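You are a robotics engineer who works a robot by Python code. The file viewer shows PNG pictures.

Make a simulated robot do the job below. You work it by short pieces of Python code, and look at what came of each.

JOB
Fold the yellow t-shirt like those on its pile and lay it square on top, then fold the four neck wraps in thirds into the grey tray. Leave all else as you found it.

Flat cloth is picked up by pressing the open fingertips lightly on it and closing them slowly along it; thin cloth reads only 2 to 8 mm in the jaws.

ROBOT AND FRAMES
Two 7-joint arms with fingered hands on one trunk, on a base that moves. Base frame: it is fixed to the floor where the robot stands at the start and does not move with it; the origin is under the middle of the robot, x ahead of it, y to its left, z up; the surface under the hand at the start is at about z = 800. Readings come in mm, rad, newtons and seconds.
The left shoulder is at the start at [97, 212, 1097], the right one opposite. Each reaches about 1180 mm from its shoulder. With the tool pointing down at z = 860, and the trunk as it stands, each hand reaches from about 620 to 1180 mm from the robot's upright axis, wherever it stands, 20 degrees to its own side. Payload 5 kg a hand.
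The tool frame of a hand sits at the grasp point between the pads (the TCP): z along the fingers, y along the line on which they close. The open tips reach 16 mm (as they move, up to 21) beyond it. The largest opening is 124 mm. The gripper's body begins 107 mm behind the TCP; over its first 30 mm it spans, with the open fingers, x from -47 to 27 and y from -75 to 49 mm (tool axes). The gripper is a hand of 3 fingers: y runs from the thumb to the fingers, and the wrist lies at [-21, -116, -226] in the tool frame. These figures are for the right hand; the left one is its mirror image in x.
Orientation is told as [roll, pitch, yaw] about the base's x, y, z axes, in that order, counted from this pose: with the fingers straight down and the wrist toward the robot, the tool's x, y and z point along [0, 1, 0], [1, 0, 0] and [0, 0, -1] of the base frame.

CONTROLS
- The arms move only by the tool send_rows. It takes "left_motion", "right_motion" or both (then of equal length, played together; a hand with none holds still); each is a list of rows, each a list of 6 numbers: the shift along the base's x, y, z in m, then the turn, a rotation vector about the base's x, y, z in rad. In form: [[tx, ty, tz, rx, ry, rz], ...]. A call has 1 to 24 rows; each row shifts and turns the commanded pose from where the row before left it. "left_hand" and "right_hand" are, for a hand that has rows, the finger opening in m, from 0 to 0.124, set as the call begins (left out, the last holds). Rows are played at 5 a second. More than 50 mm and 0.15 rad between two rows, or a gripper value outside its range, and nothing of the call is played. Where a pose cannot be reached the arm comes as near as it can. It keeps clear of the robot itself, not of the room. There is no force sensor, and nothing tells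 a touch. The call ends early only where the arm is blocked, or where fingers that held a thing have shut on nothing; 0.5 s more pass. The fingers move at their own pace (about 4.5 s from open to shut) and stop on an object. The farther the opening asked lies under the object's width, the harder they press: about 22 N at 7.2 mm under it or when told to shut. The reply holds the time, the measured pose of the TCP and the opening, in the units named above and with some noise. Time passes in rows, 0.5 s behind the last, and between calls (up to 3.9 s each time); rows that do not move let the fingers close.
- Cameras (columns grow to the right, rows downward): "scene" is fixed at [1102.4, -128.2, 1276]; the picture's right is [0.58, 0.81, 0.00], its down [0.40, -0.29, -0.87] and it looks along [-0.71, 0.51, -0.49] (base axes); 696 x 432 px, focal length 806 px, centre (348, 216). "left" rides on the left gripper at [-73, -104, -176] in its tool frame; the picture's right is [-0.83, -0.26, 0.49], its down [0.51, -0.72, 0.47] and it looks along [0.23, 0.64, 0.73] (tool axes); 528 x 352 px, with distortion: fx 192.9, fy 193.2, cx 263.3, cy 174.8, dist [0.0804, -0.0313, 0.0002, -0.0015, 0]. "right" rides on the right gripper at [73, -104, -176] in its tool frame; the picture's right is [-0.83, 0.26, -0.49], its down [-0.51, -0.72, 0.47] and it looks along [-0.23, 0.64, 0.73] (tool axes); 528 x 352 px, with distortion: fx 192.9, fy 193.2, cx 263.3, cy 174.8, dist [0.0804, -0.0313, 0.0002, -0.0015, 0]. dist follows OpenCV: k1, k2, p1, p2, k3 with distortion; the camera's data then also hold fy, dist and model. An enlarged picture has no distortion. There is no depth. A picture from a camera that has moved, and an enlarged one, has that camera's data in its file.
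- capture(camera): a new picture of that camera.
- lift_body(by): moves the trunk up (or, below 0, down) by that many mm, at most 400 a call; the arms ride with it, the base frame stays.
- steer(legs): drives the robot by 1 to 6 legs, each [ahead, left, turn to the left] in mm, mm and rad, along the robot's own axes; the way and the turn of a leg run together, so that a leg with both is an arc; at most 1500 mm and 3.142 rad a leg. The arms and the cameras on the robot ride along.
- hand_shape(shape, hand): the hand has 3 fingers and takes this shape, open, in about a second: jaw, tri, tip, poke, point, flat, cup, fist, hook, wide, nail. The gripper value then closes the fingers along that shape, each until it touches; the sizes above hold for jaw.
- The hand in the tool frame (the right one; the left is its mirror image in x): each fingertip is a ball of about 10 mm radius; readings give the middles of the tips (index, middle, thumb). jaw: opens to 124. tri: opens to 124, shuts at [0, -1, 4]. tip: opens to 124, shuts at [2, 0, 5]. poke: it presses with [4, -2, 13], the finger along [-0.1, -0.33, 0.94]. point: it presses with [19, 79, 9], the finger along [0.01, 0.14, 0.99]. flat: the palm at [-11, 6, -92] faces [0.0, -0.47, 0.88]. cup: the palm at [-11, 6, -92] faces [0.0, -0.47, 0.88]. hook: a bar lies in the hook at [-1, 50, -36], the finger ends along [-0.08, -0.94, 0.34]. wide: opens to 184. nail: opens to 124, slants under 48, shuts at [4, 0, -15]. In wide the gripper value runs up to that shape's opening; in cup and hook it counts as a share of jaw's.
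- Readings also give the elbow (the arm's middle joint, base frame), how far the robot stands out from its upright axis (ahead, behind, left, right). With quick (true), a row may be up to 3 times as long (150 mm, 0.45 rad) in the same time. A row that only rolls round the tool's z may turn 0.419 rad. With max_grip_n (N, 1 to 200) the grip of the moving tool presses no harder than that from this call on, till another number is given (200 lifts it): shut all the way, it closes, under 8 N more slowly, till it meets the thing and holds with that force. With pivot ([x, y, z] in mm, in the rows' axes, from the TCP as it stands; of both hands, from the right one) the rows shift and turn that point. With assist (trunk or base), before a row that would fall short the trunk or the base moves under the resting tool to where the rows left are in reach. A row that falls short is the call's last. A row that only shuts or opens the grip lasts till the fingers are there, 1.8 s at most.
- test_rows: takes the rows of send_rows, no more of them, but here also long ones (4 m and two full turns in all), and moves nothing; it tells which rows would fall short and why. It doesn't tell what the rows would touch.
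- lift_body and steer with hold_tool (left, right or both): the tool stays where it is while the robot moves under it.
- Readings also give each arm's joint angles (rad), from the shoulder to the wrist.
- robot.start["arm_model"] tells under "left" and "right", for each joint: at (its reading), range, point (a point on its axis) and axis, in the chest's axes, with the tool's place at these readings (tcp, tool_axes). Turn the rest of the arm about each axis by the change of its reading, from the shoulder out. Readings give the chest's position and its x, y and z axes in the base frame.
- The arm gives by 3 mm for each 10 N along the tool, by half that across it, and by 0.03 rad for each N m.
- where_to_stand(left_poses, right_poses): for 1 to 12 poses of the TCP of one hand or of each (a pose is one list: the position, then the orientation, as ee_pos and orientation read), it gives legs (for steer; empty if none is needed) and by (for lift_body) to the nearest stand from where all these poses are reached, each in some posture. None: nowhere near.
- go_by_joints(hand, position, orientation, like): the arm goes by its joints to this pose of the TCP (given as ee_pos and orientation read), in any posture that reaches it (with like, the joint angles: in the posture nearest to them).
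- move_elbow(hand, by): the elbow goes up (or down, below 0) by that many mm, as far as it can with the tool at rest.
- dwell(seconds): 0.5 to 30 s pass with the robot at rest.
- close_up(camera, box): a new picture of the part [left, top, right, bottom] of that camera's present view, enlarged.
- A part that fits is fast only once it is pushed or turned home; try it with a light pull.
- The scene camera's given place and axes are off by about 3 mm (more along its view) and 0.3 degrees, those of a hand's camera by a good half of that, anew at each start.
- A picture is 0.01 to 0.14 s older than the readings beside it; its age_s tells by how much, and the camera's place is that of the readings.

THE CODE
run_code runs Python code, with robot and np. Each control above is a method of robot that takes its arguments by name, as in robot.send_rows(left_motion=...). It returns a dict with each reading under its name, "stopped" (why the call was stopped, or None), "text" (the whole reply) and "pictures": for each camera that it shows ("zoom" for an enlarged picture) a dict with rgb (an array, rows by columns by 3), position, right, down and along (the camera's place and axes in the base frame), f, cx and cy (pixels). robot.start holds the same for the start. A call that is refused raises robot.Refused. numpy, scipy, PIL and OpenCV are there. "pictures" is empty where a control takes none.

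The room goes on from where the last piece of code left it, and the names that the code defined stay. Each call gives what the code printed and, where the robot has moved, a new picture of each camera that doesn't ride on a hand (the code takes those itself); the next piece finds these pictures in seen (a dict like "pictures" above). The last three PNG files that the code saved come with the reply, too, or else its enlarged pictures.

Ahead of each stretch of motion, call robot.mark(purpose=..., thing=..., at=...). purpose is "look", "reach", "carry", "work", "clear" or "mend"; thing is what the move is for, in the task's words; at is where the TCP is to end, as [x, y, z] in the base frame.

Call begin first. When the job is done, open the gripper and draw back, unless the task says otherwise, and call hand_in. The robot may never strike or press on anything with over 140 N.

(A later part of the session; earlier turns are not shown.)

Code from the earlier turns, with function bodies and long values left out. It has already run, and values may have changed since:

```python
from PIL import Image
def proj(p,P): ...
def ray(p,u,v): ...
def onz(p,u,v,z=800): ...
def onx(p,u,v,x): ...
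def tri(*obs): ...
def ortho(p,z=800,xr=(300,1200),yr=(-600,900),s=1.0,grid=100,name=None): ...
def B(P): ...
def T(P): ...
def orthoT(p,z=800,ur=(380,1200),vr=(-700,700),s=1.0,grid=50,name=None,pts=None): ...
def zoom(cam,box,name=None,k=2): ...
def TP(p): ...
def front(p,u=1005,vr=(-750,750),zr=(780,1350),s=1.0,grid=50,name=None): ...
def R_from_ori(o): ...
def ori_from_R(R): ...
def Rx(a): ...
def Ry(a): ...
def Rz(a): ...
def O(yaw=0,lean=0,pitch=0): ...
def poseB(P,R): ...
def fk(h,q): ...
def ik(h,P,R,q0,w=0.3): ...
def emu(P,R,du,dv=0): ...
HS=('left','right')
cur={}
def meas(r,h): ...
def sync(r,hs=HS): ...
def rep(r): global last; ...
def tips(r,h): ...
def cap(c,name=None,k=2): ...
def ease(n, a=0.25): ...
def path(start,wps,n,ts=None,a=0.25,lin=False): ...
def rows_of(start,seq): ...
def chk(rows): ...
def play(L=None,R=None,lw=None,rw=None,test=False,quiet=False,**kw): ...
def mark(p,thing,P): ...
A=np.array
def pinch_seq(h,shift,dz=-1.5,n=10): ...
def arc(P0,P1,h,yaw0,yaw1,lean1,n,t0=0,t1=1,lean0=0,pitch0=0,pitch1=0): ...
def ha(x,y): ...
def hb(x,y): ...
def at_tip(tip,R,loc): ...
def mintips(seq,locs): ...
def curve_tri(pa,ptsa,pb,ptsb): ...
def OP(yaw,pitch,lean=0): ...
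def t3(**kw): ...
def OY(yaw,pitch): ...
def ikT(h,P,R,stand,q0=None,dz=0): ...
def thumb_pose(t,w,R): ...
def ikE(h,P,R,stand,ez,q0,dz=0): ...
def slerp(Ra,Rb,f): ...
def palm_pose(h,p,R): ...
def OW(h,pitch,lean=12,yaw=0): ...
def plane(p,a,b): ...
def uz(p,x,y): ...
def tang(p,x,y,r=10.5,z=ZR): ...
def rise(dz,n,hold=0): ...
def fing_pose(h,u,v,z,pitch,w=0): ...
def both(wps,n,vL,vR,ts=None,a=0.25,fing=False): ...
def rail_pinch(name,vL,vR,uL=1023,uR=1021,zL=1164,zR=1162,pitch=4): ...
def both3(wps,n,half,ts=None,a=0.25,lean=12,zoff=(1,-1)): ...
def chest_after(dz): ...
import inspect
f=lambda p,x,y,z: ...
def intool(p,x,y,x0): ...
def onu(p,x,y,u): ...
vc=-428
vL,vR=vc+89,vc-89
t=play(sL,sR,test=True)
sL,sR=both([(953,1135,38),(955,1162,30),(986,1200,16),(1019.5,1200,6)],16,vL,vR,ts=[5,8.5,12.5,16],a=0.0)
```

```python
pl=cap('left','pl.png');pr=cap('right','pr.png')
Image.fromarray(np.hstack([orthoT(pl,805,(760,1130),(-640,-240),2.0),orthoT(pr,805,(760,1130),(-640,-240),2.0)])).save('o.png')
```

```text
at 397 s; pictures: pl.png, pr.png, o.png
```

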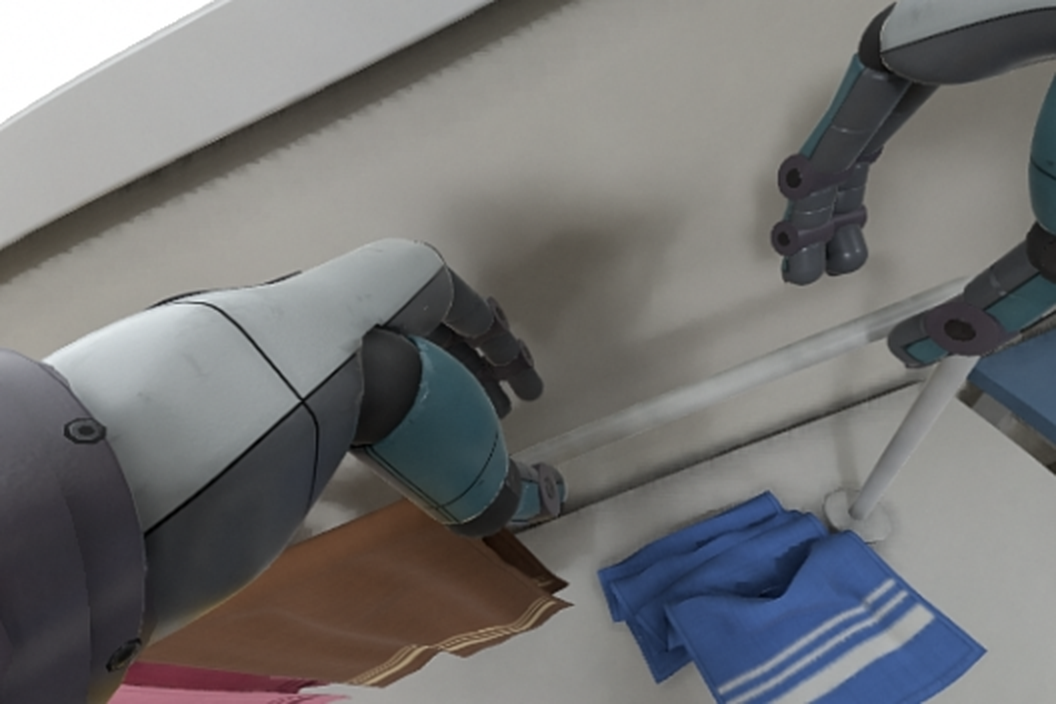

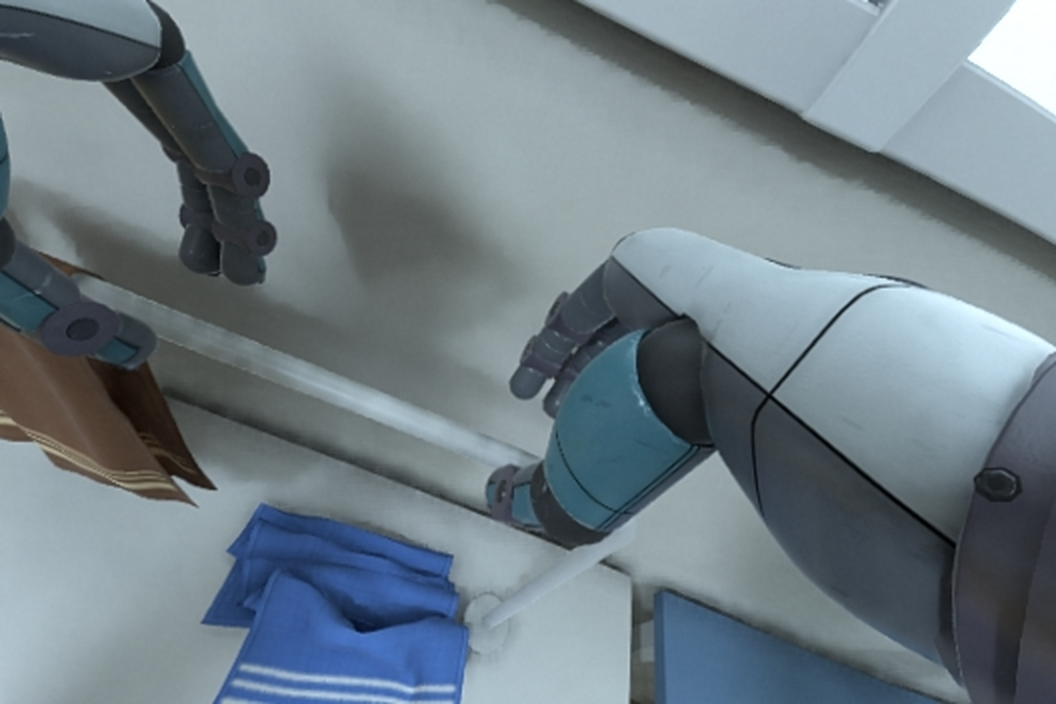

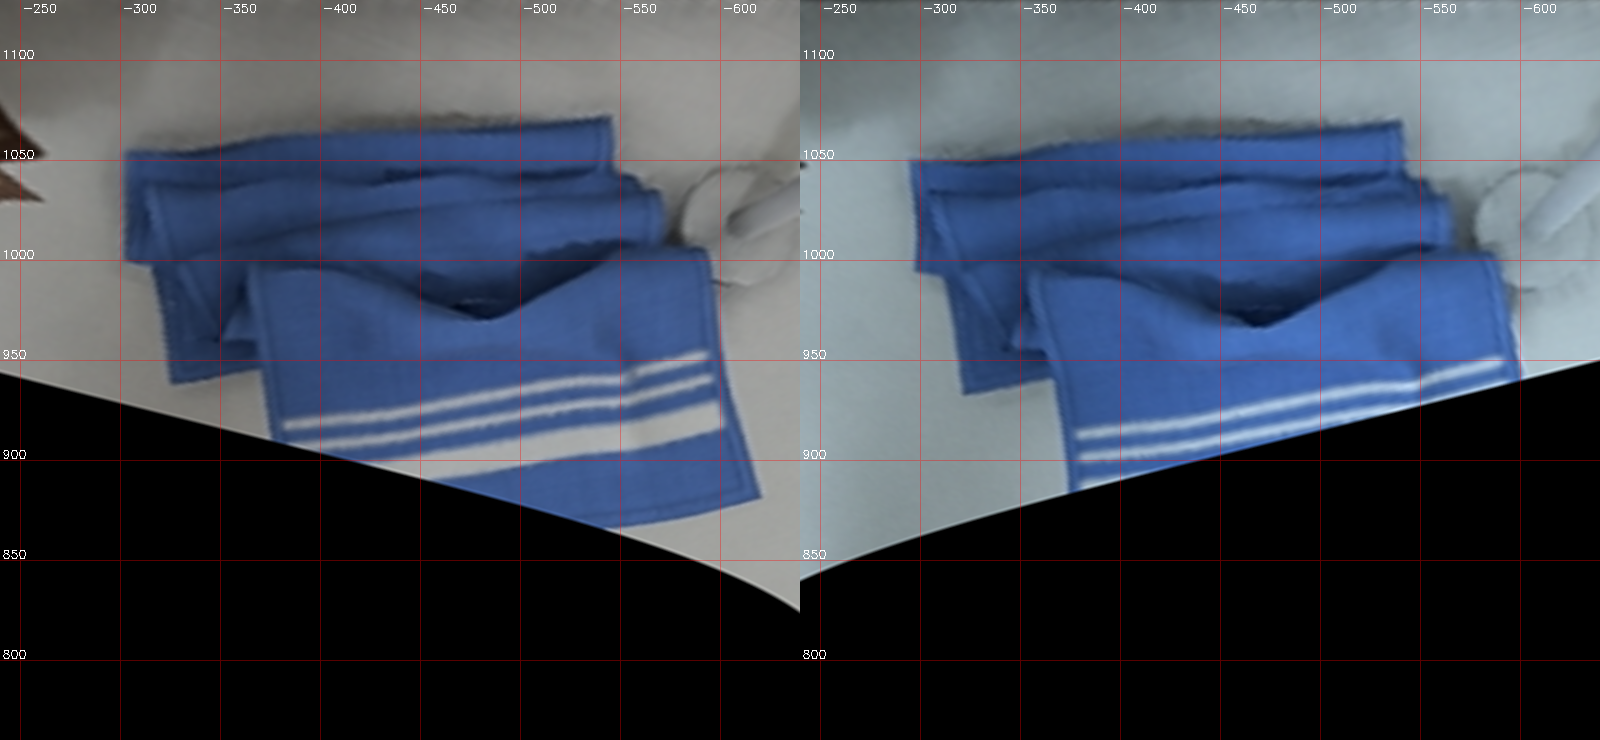

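```python
import linecache, types
print('brown back',t3(z1=(321,614),z2=(263,443)),'front',t3(z1=(328,649),z2=(233,472)),'post',t3(z1=(824,487),z2=(735,680)))
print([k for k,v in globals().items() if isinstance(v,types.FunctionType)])
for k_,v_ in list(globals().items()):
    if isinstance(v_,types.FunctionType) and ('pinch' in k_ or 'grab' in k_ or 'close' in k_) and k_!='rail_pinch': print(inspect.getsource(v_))
print(rail_pinch.__code__.co_filename, path.__code__.co_filename)
```

```text
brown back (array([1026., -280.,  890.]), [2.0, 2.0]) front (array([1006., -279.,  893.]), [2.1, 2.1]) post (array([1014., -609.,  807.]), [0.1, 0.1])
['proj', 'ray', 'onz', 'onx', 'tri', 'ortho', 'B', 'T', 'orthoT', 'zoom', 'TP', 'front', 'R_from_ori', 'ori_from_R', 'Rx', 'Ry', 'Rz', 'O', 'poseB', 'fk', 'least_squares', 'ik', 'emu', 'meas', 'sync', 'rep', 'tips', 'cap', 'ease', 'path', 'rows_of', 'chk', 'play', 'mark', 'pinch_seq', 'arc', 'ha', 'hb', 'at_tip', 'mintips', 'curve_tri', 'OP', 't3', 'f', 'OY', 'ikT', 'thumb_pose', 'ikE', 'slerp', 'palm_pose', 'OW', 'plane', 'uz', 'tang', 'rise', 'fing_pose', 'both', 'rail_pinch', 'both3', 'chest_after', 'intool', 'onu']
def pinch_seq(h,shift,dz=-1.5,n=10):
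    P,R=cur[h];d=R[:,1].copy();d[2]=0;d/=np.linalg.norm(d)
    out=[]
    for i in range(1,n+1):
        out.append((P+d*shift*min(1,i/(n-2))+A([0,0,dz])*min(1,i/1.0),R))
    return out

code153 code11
at 397 s; pictures: none, as the robot has not moved
```

```python
def two(c,psi,z,pitch,half=89,lean=5,yaw=8,zoff=(0,0)):
    e=Rz(psi)@A([0,1.,0]);c=A([c[0],c[1],z],float)
    return ((c+e*half+A([0,0,zoff[0]]),Rz(psi)@OW('left',pitch,lean,yaw)),(c-e*half+A([0,0,zoff[1]]),Rz(psi)@OW('right',pitch,lean,yaw)))
def go2(ws,n,ts=None,a=0.25):
    return path(cur['left'],[w[0] for w in ws],n,ts=ts,a=a),path(cur['right'],[w[1] for w in ws],n,ts=ts,a=a)
ws=[two((948,-440),1,1198,5,lean=11,yaw=1),two((900,-460),4,1130,4,lean=9,yaw=4),two((898,-487),8,980,2,lean=6,yaw=7),two((902,-493),9,862,2)]
sL,sR=go2(ws,16)
t=play(sL,sR,test=True)
if 'every row' in t['text']:
    mark('mend','blue neck wrap: reach its hem on the table',ws[-1][0][0])
    r=play(sL,sR,lw=44,rw=44)
    pl=cap('left','pl.png');pr=cap('right','pr.png')
    pts=[p_ for h in HS for p_ in tips(r,h)]
    Image.fromarray(np.hstack([orthoT(pl,802,(760,1130),(-660,-260),2.0,pts=pts),orthoT(pr,802,(760,1130),(-660,-260),2.0,pts=pts)])).save('o.png')
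```

```text
{'left': (np.float64(37.8), np.float64(0.015)), 'right': (np.float64(37.0), np.float64(0.042))}
every row is in reach
left fingertips at the last pose, as now bent (base frame): [[1006.0, -22.0, 859.0], [996.0, 2.0, 857.0], [947.0, -38.0, 856.0]]
right fingertips at the last pose, as now bent (base frame): [[1086.0, -149.0, 859.0], [1103.0, -168.0, 857.0], [1046.0, -195.0, 856.0]]
t 400.9 stopped: None
  left [ 887.6 -403.8  862.2] err [-0.5  1.3  0.2] [-0.1 -0.   0.2] w 41.8 elb [ 493.  -15. 1105.] q [ 2.21  0.4  -1.64  1.4   1.   -1.12  1.21]
  right [ 916.1 -579.3  862.1] err [0.2 1.6 0.1] [ 0.2 -0.1 -0.2] w 43.4 elb [ 421. -854.  994.] q [ 1.89  0.65 -1.08  1.3   1.14 -1.1   0.3 ]
at 401 s; pictures: scene, pl.png, pr.png, o.png
```

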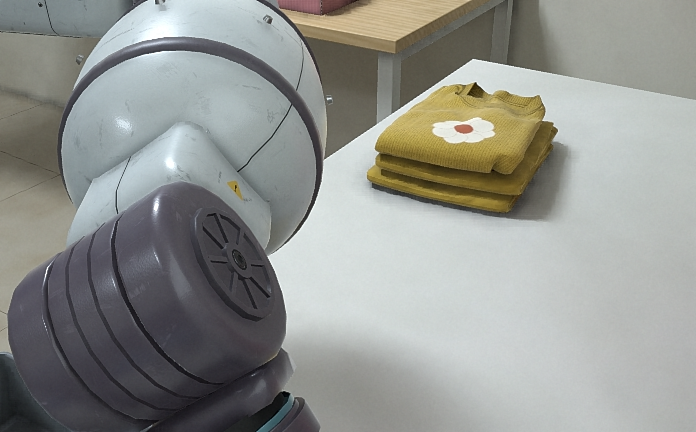

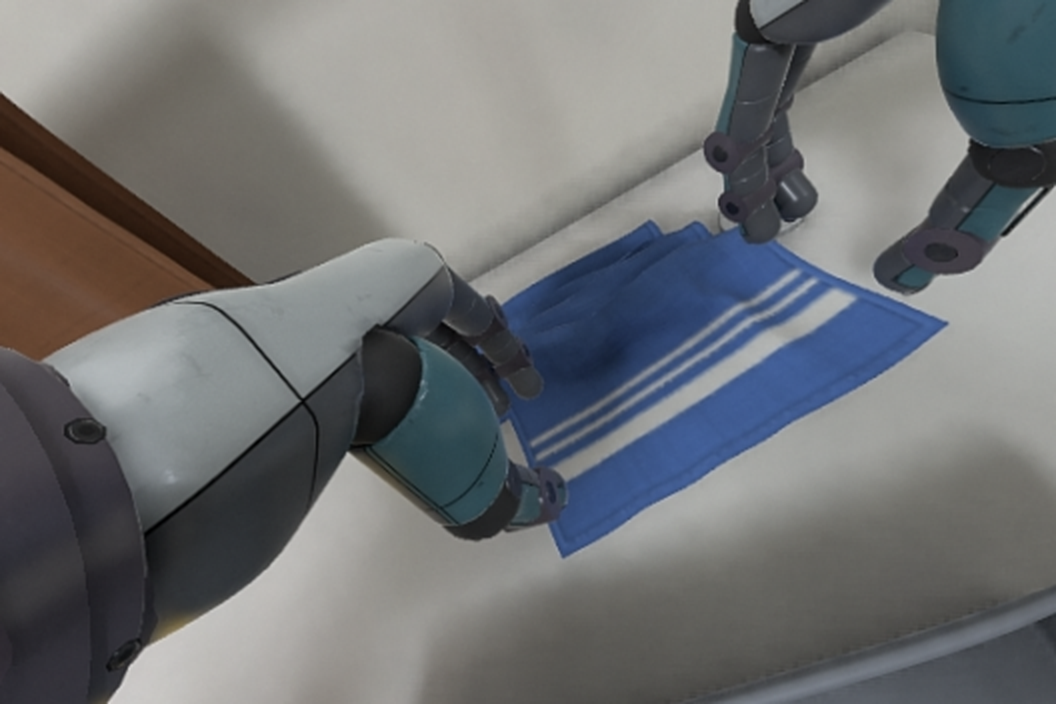

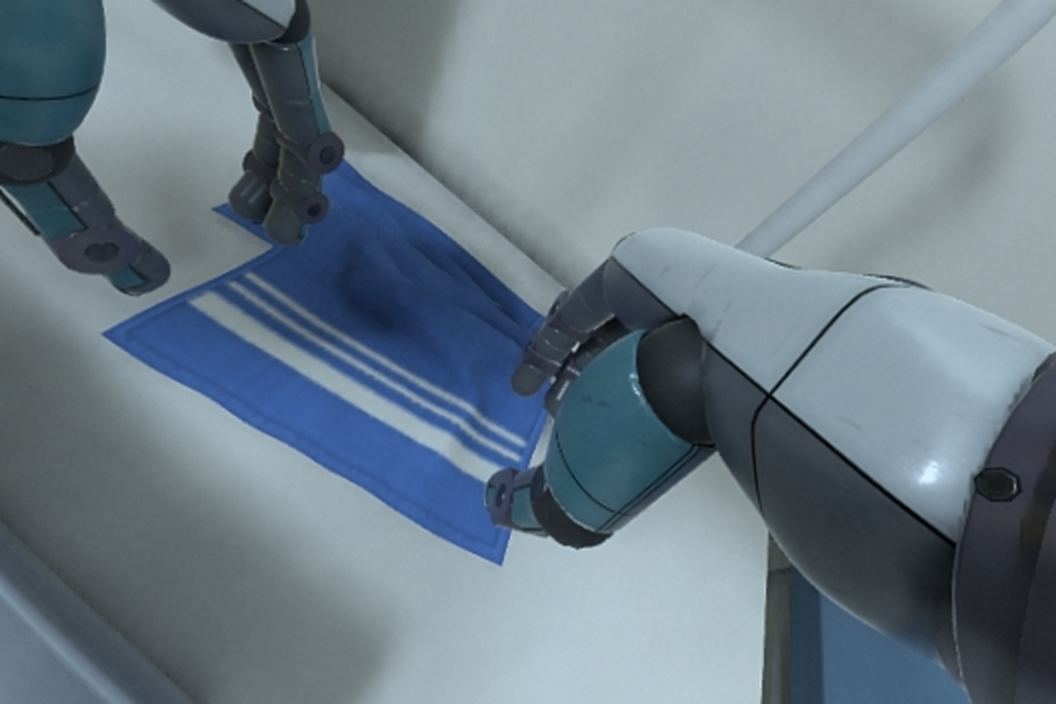

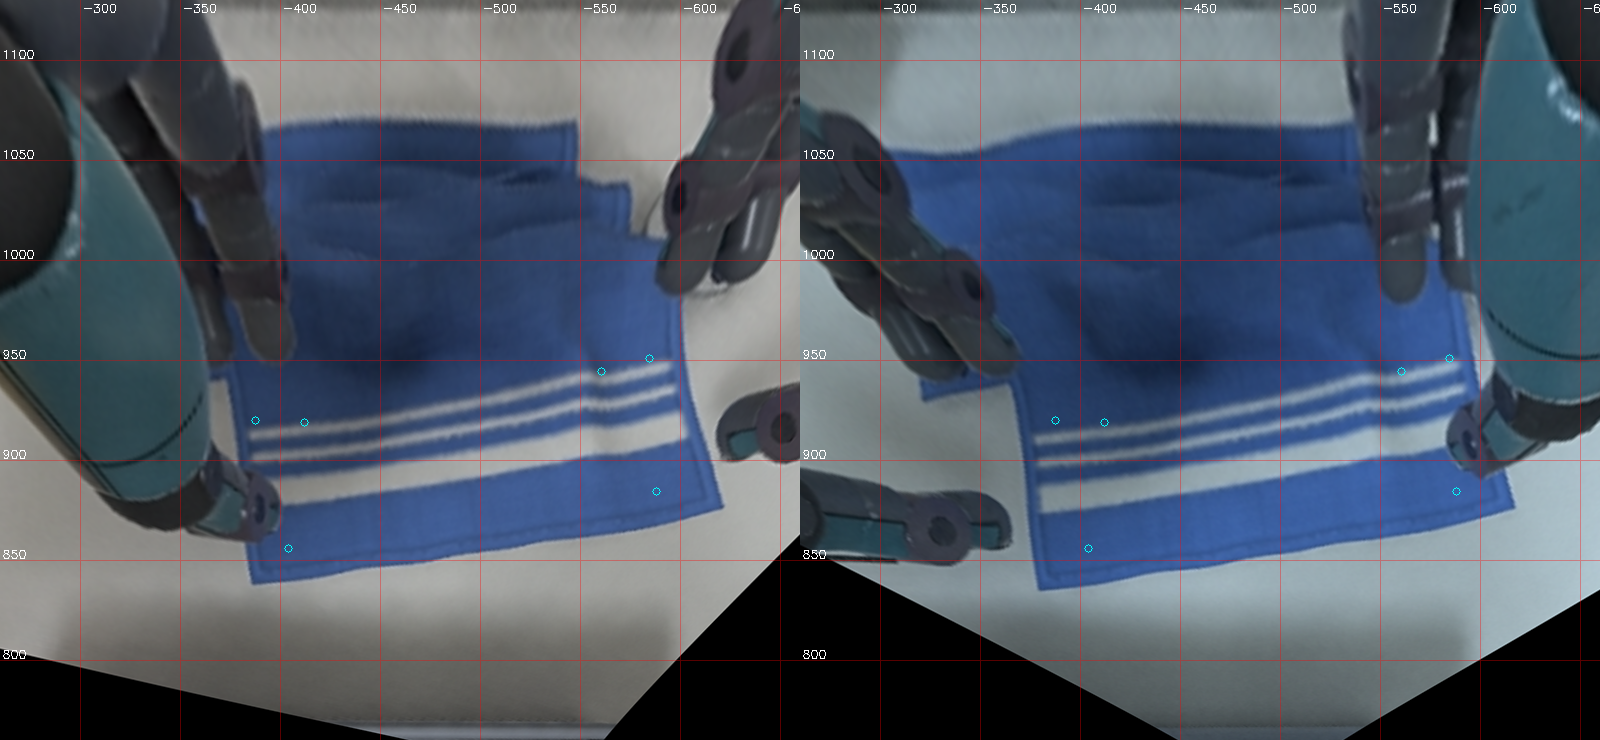

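```python
w=two((899,-496),9.4,812.5,2,half=84)
mark('mend','blue neck wrap: pinch its hem',w[0][0])
sL,sR=go2([w],6)
r=play(sL,sR)
for h in HS: print(h,r[h+'_fingertips'],np.round(tips(r,h),1))
z1=zoom('left',[230,60,490,290],'z1.png');z2=zoom('right',[38,60,298,290],'z2.png')
```

```text
t 402.7 stopped: None
  left [ 885.  -411.7  815.5] err [-0.3  1.4  3. ] [-0.2  0.2 -0.3] w 43.4 elb [ 495.  -22. 1081.] q [ 2.17  0.39 -1.67  1.39  0.95 -1.08  1.24]
  right [ 912.4 -577.6  812.9] err [-0.3  1.2  0.4] [-0.2 -0.3  0. ] w 43.5 elb [ 414. -855.  969.] q [ 1.83  0.65 -1.08  1.31  1.1  -1.05  0.3 ]
left [[-8.9, 30.9, 5.5], [15.8, 32.1, 4.5], [0.7, -31.9, 3.9]] [[ 916.2 -420.4  812.1]
 [ 917.  -395.7  811.1]
 [ 853.3 -412.   810.2]]
right [[9.3, 32.3, 5.4], [-15.6, 31.4, 4.6], [0.4, -33.4, 2.7]] [[ 940.5 -558.7  809.9]
 [ 947.2 -582.7  808.7]
 [ 880.6 -587.   808.5]]
at 403 s; pictures: scene, z1.png, z2.png
```

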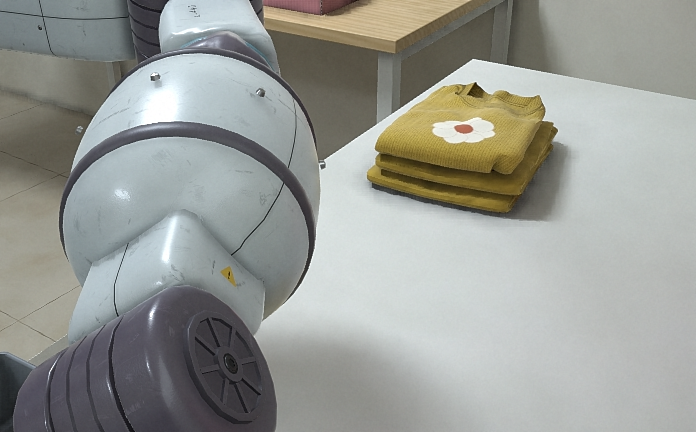

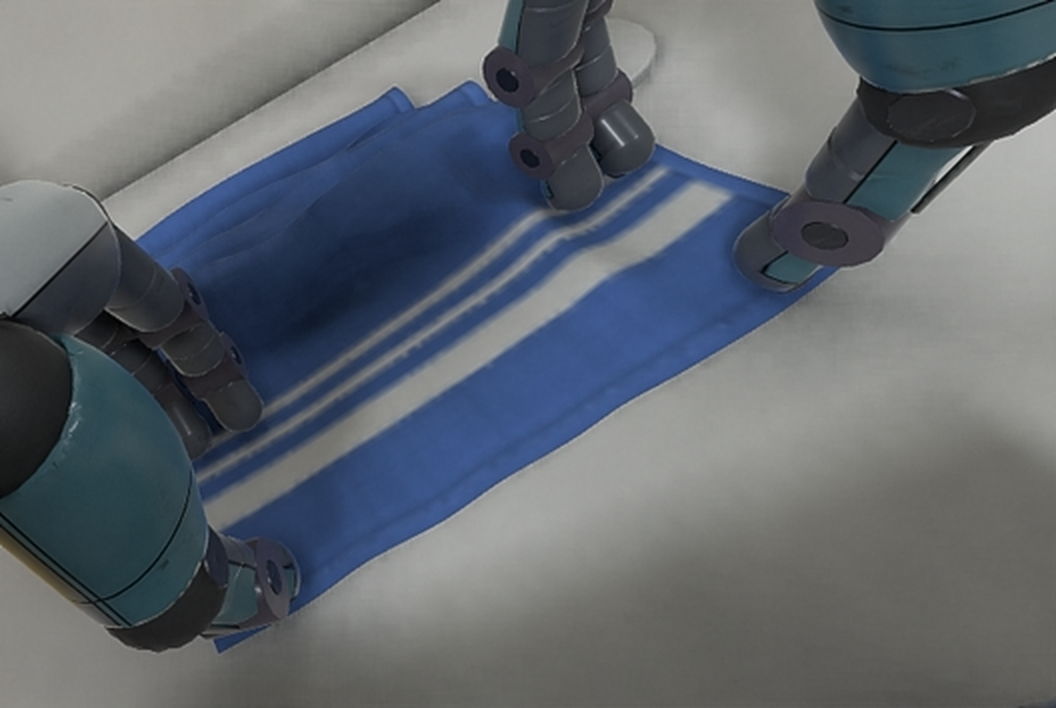

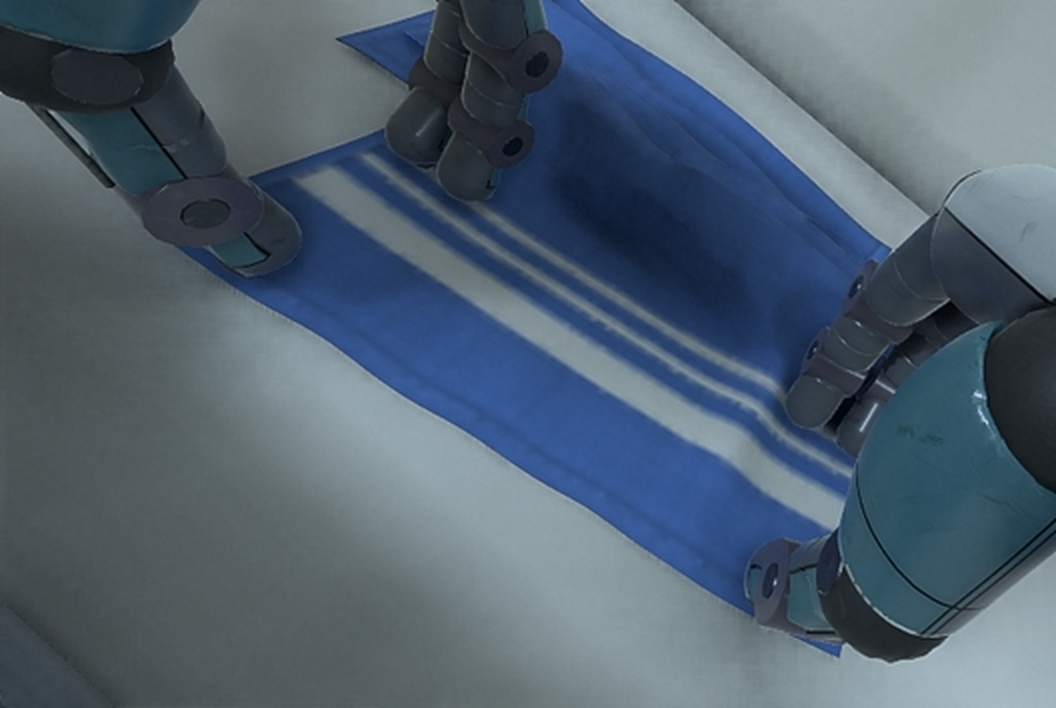

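```python
w=two((899,-496),9.4,812.5,2,half=84,zoff=(1.7,-1.0))
r=play([w[0]]*11,[w[1]]*11,lw=0,rw=0,max_grip_n=14)
for h in HS: print(h,r[h+'_fingertips'],np.round(tips(r,h),1))
z1=zoom('left',[230,60,490,290],'z1.png');z2=zoom('right',[38,60,298,290],'z2.png')
```

```text
t 405.4 stopped: None
  left [ 884.7 -411.9  814.1] err [-0.6  1.2 -0.1] [-0.1 -0.  -0.2] w 0.0 elb [ 495.  -22. 1080.] q [ 2.17  0.39 -1.67  1.39  0.94 -1.09  1.25]
  right [ 912.  -577.4  811.8] err [-0.7  1.4  0.3] [-0.2 -0.3 -0.1] w 0.0 elb [ 413. -854.  968.] q [ 1.83  0.65 -1.08  1.31  1.1  -1.04  0.3 ]
left [[-7.4, 5.4, 5.1], [15.6, 0.2, 4.0], [1.5, -6.1, 2.5]] [[ 890.4 -419.6  809.9]
 [ 884.8 -396.7  808.8]
 [ 878.7 -410.8  811.2]]
right [[9.3, 4.1, 5.0], [-15.3, -0.4, 4.6], [-0.5, -6.9, 4.2]] [[ 913.2 -566.9  807.7]
 [ 916.3 -591.7  806. ]
 [ 905.7 -579.6  807.2]]
at 406 s; pictures: scene, z1.png, z2.png
```

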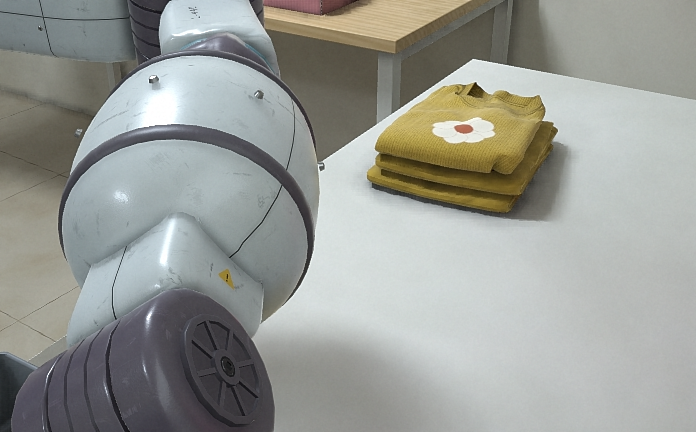

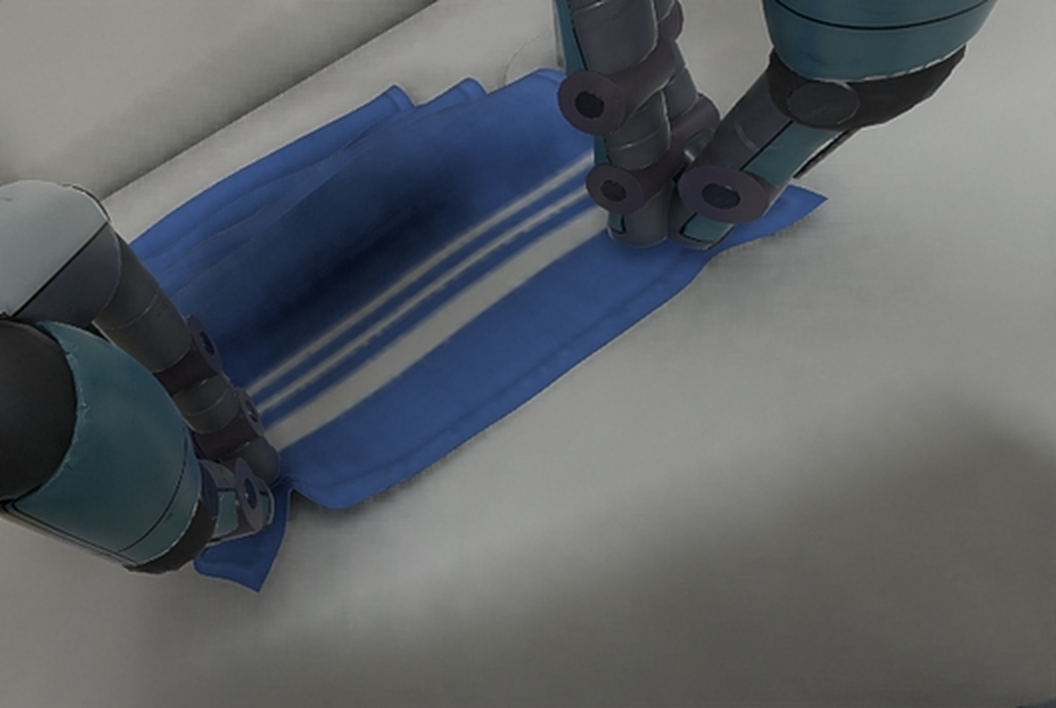

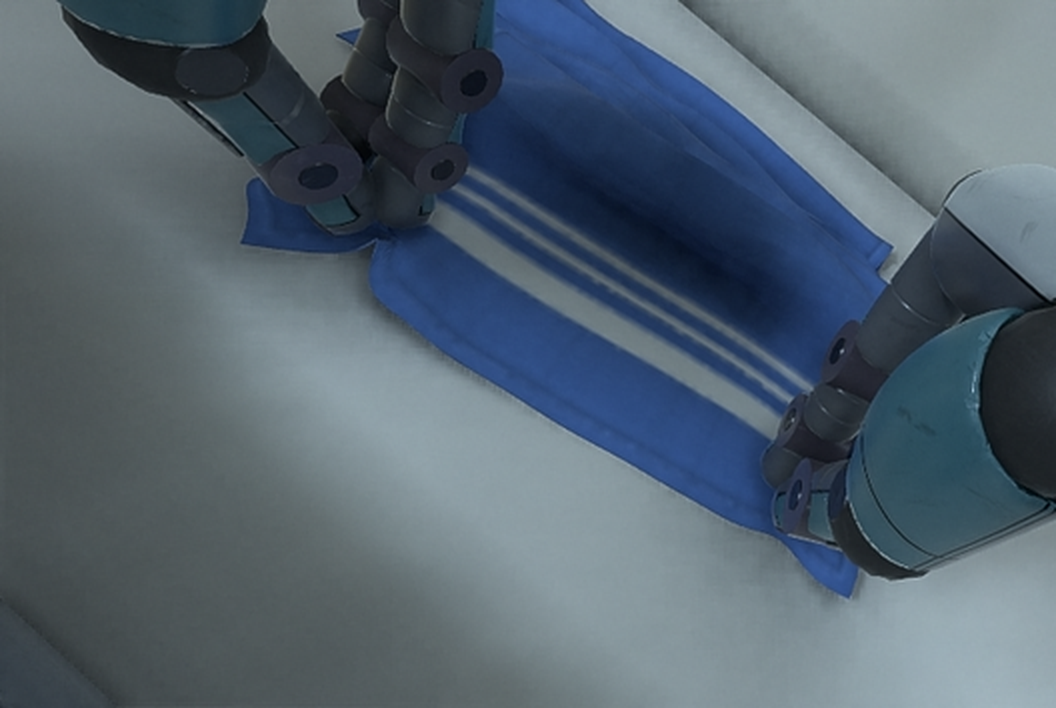

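```python
z1=zoom('left',[375,80,475,160],'z1.png');z2=zoom('right',[85,70,185,150],'z2.png');z3=zoom('left',[250,170,350,260],'z3.png')
```

```text
at 406 s; pictures: z1.png, z2.png, z3.png
```

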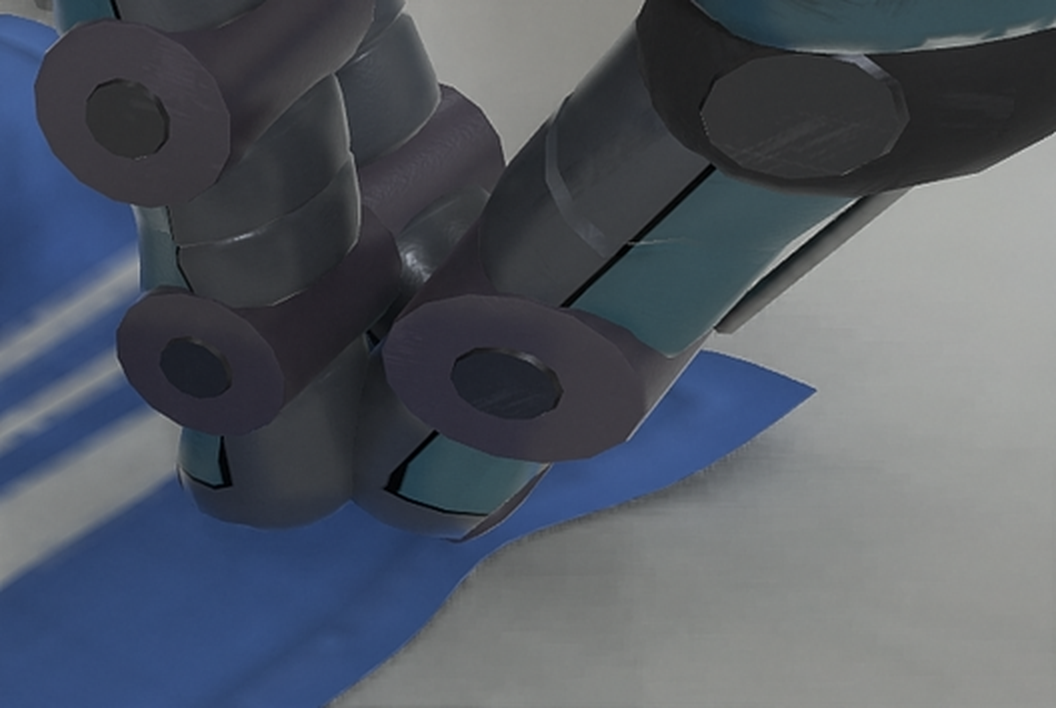

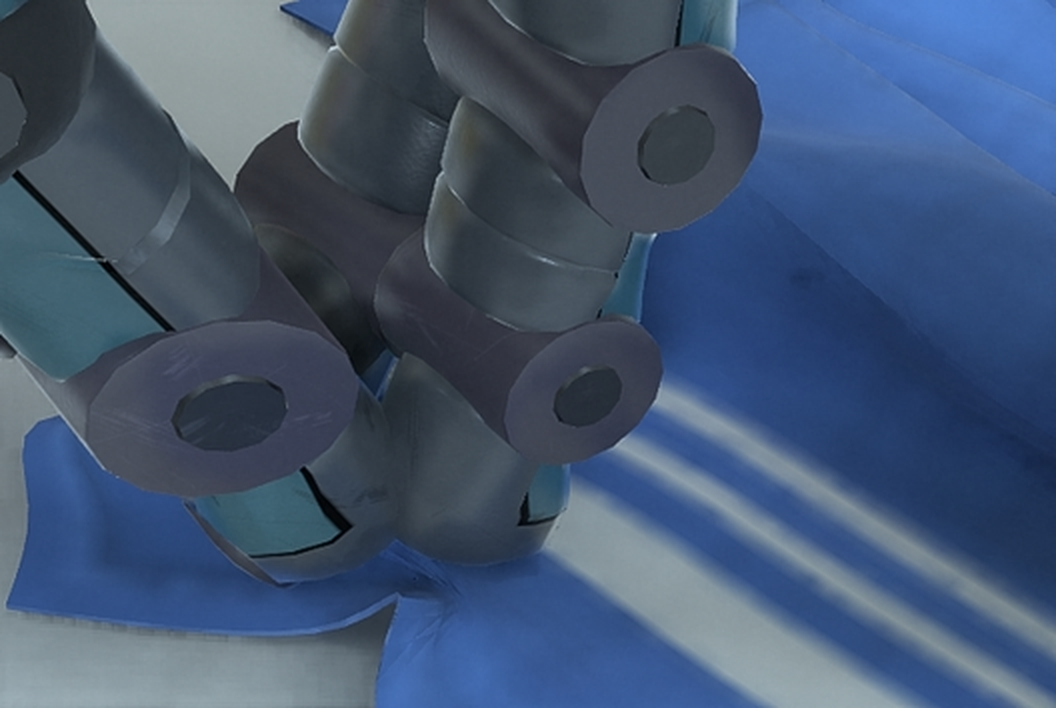

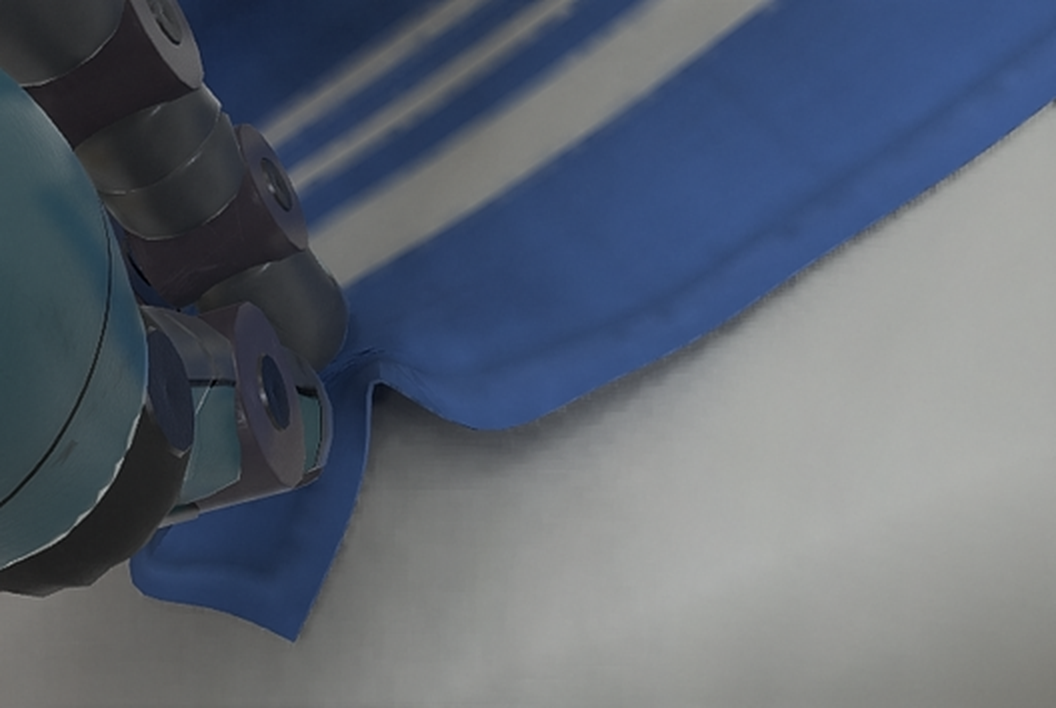

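```python
mark('mend','blue neck wrap: lift its hem',cur['left'][0]+A([0,0,28]))
sL,sR=rise(28,6)
r=play(sL,sR)
for h in HS: print(h,r[h+'_fingertips'])
z1=zoom('left',[230,60,490,290],'z1.png');z2=zoom('right',[38,60,298,290],'z2.png')
```

```text
t 407.3 stopped: None
  left [ 884.5 -412.   841.9] err [-0.7  1.2 -0.3] [-0.1 -0.  -0.2] w 0.0 elb [ 494.  -20. 1092.] q [ 2.19  0.39 -1.65  1.4   0.97 -1.12  1.23]
  right [ 912.5 -577.8  839.5] err [-0.2  1.1  0. ] [-0.2 -0.3 -0.1] w 0.0 elb [ 417. -856.  982.] q [ 1.86  0.65 -1.08  1.32  1.12 -1.08  0.3 ]
left [[-8.5, 7.3, 4.8], [15.2, 5.5, 5.5], [1.7, -6.6, 2.3]]
right [[9.0, 6.2, 5.4], [-15.6, 4.7, 4.8], [-0.8, -7.5, 2.6]]
at 408 s; pictures: scene, z1.png, z2.png
```

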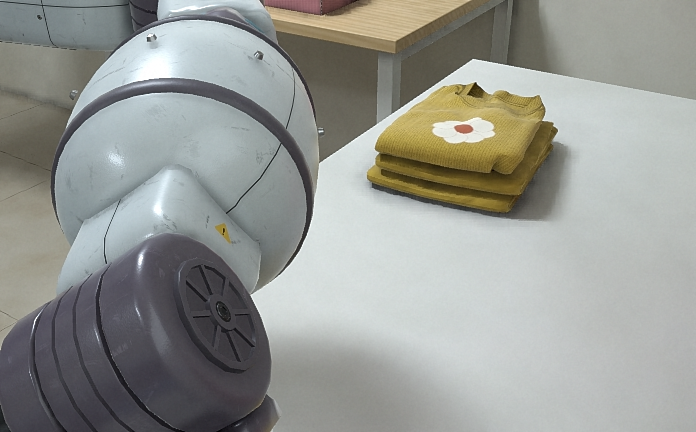

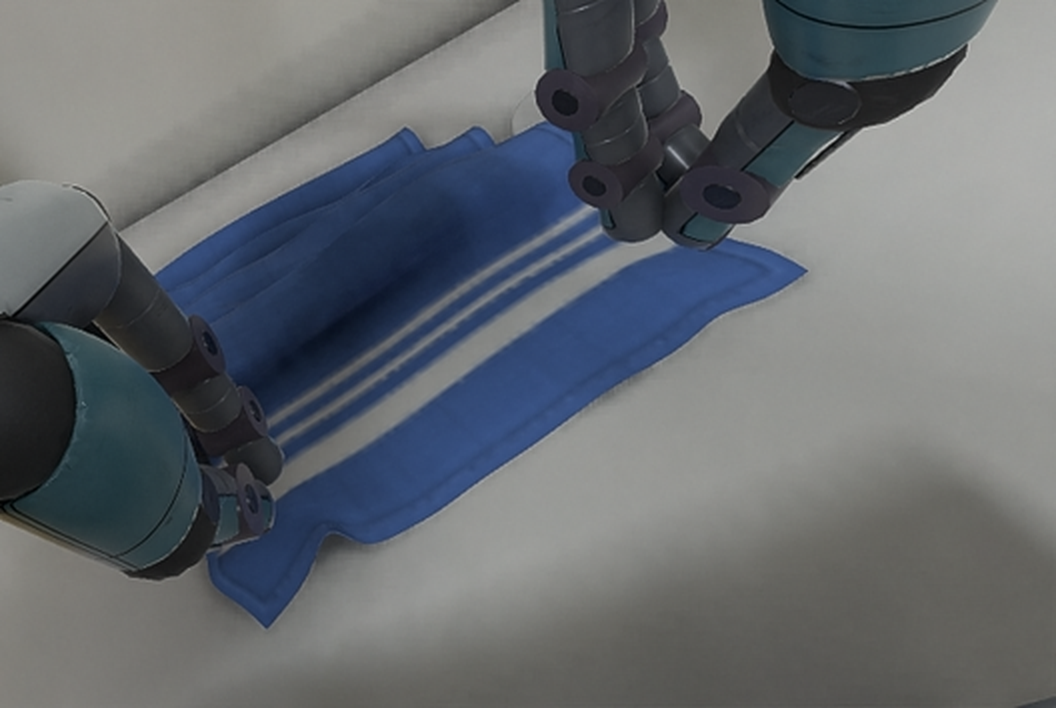

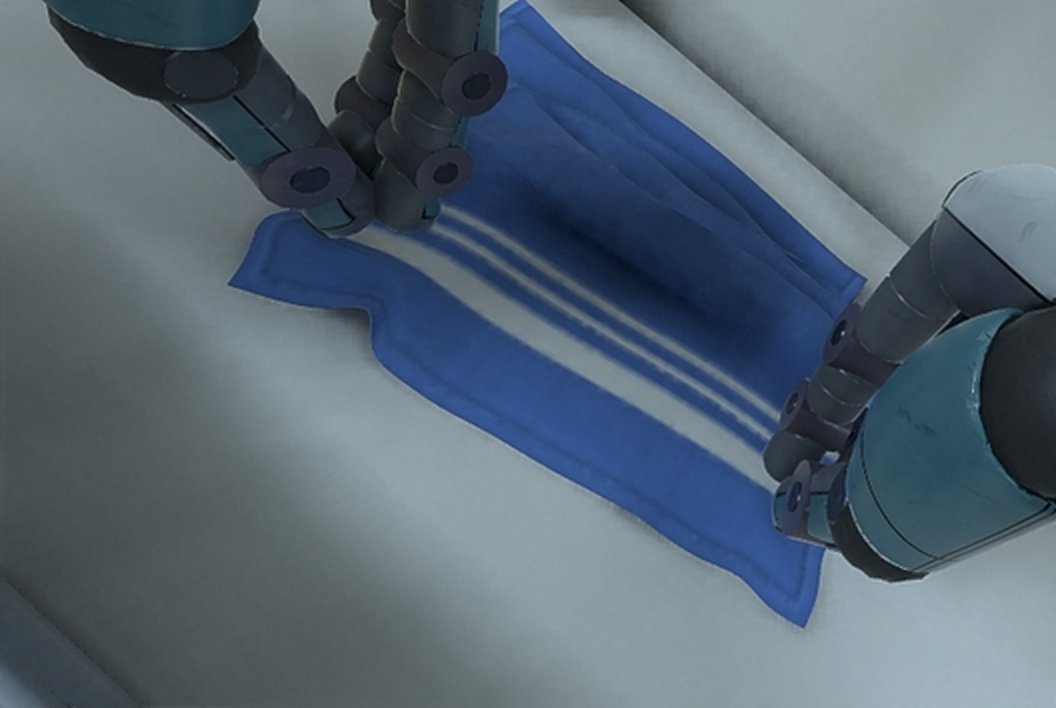

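```python
pl=cap('left','pl.png');pr=cap('right','pr.png')
pts=[p_ for h in HS for p_ in tips(r,h)]
Image.fromarray(np.hstack([orthoT(pl,802,(760,1130),(-660,-260),2.0,pts=pts),orthoT(pr,802,(760,1130),(-660,-260),2.0,pts=pts)])).save('o.png')
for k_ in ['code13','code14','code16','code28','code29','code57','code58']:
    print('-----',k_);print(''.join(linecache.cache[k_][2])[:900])
```

```text
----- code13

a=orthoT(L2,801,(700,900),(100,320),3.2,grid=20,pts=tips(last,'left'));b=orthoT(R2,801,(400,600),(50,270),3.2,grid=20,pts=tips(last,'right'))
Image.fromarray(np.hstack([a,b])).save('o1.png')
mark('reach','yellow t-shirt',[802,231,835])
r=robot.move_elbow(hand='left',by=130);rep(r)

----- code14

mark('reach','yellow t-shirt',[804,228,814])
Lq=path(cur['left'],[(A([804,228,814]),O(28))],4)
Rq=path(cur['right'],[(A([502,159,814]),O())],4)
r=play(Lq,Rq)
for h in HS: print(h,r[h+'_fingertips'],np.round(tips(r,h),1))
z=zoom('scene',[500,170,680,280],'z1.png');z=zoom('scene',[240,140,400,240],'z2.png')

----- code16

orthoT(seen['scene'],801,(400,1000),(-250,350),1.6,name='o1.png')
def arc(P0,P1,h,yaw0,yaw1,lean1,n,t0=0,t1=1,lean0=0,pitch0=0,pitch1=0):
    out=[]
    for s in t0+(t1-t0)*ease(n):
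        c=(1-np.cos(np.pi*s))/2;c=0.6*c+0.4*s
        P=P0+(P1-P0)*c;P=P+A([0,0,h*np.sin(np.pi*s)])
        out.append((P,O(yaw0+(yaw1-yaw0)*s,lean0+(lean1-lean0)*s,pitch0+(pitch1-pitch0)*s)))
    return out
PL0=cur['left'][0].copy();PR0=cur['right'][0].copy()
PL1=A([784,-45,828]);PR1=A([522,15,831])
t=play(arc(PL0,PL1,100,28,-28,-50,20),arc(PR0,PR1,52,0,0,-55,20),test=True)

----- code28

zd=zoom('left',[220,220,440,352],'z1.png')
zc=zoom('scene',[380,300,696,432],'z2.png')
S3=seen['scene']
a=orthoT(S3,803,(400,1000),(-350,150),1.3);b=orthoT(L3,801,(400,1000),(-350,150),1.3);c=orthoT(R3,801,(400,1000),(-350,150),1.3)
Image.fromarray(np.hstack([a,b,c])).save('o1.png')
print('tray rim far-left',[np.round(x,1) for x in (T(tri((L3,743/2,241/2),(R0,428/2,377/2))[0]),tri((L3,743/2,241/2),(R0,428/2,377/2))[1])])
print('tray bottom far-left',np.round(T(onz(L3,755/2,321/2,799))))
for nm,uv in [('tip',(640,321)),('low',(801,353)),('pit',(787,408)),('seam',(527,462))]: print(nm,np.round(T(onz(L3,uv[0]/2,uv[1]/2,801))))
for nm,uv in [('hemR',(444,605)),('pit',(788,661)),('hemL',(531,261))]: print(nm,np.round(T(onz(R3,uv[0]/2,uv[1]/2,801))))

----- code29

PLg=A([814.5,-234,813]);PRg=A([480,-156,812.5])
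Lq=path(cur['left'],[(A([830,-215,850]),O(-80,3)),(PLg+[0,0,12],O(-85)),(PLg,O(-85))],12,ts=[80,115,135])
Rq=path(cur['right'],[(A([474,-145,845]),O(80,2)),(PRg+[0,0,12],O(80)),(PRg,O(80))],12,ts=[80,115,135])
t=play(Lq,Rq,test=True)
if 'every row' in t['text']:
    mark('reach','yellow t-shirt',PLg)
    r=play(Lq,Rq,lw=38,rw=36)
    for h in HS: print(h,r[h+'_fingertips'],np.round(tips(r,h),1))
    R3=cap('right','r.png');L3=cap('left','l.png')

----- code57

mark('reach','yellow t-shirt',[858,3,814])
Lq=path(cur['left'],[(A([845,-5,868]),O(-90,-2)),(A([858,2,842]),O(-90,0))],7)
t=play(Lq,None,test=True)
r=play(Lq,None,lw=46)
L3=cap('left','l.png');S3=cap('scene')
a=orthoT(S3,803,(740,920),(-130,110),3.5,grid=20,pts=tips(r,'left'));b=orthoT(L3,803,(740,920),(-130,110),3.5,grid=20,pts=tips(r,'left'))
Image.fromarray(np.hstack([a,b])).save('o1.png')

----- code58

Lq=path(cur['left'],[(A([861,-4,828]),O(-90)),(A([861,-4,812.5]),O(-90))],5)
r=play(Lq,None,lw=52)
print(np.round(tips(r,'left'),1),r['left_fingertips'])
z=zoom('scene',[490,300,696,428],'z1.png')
at 411 s; pictures: pl.png, pr.png, o.png
```

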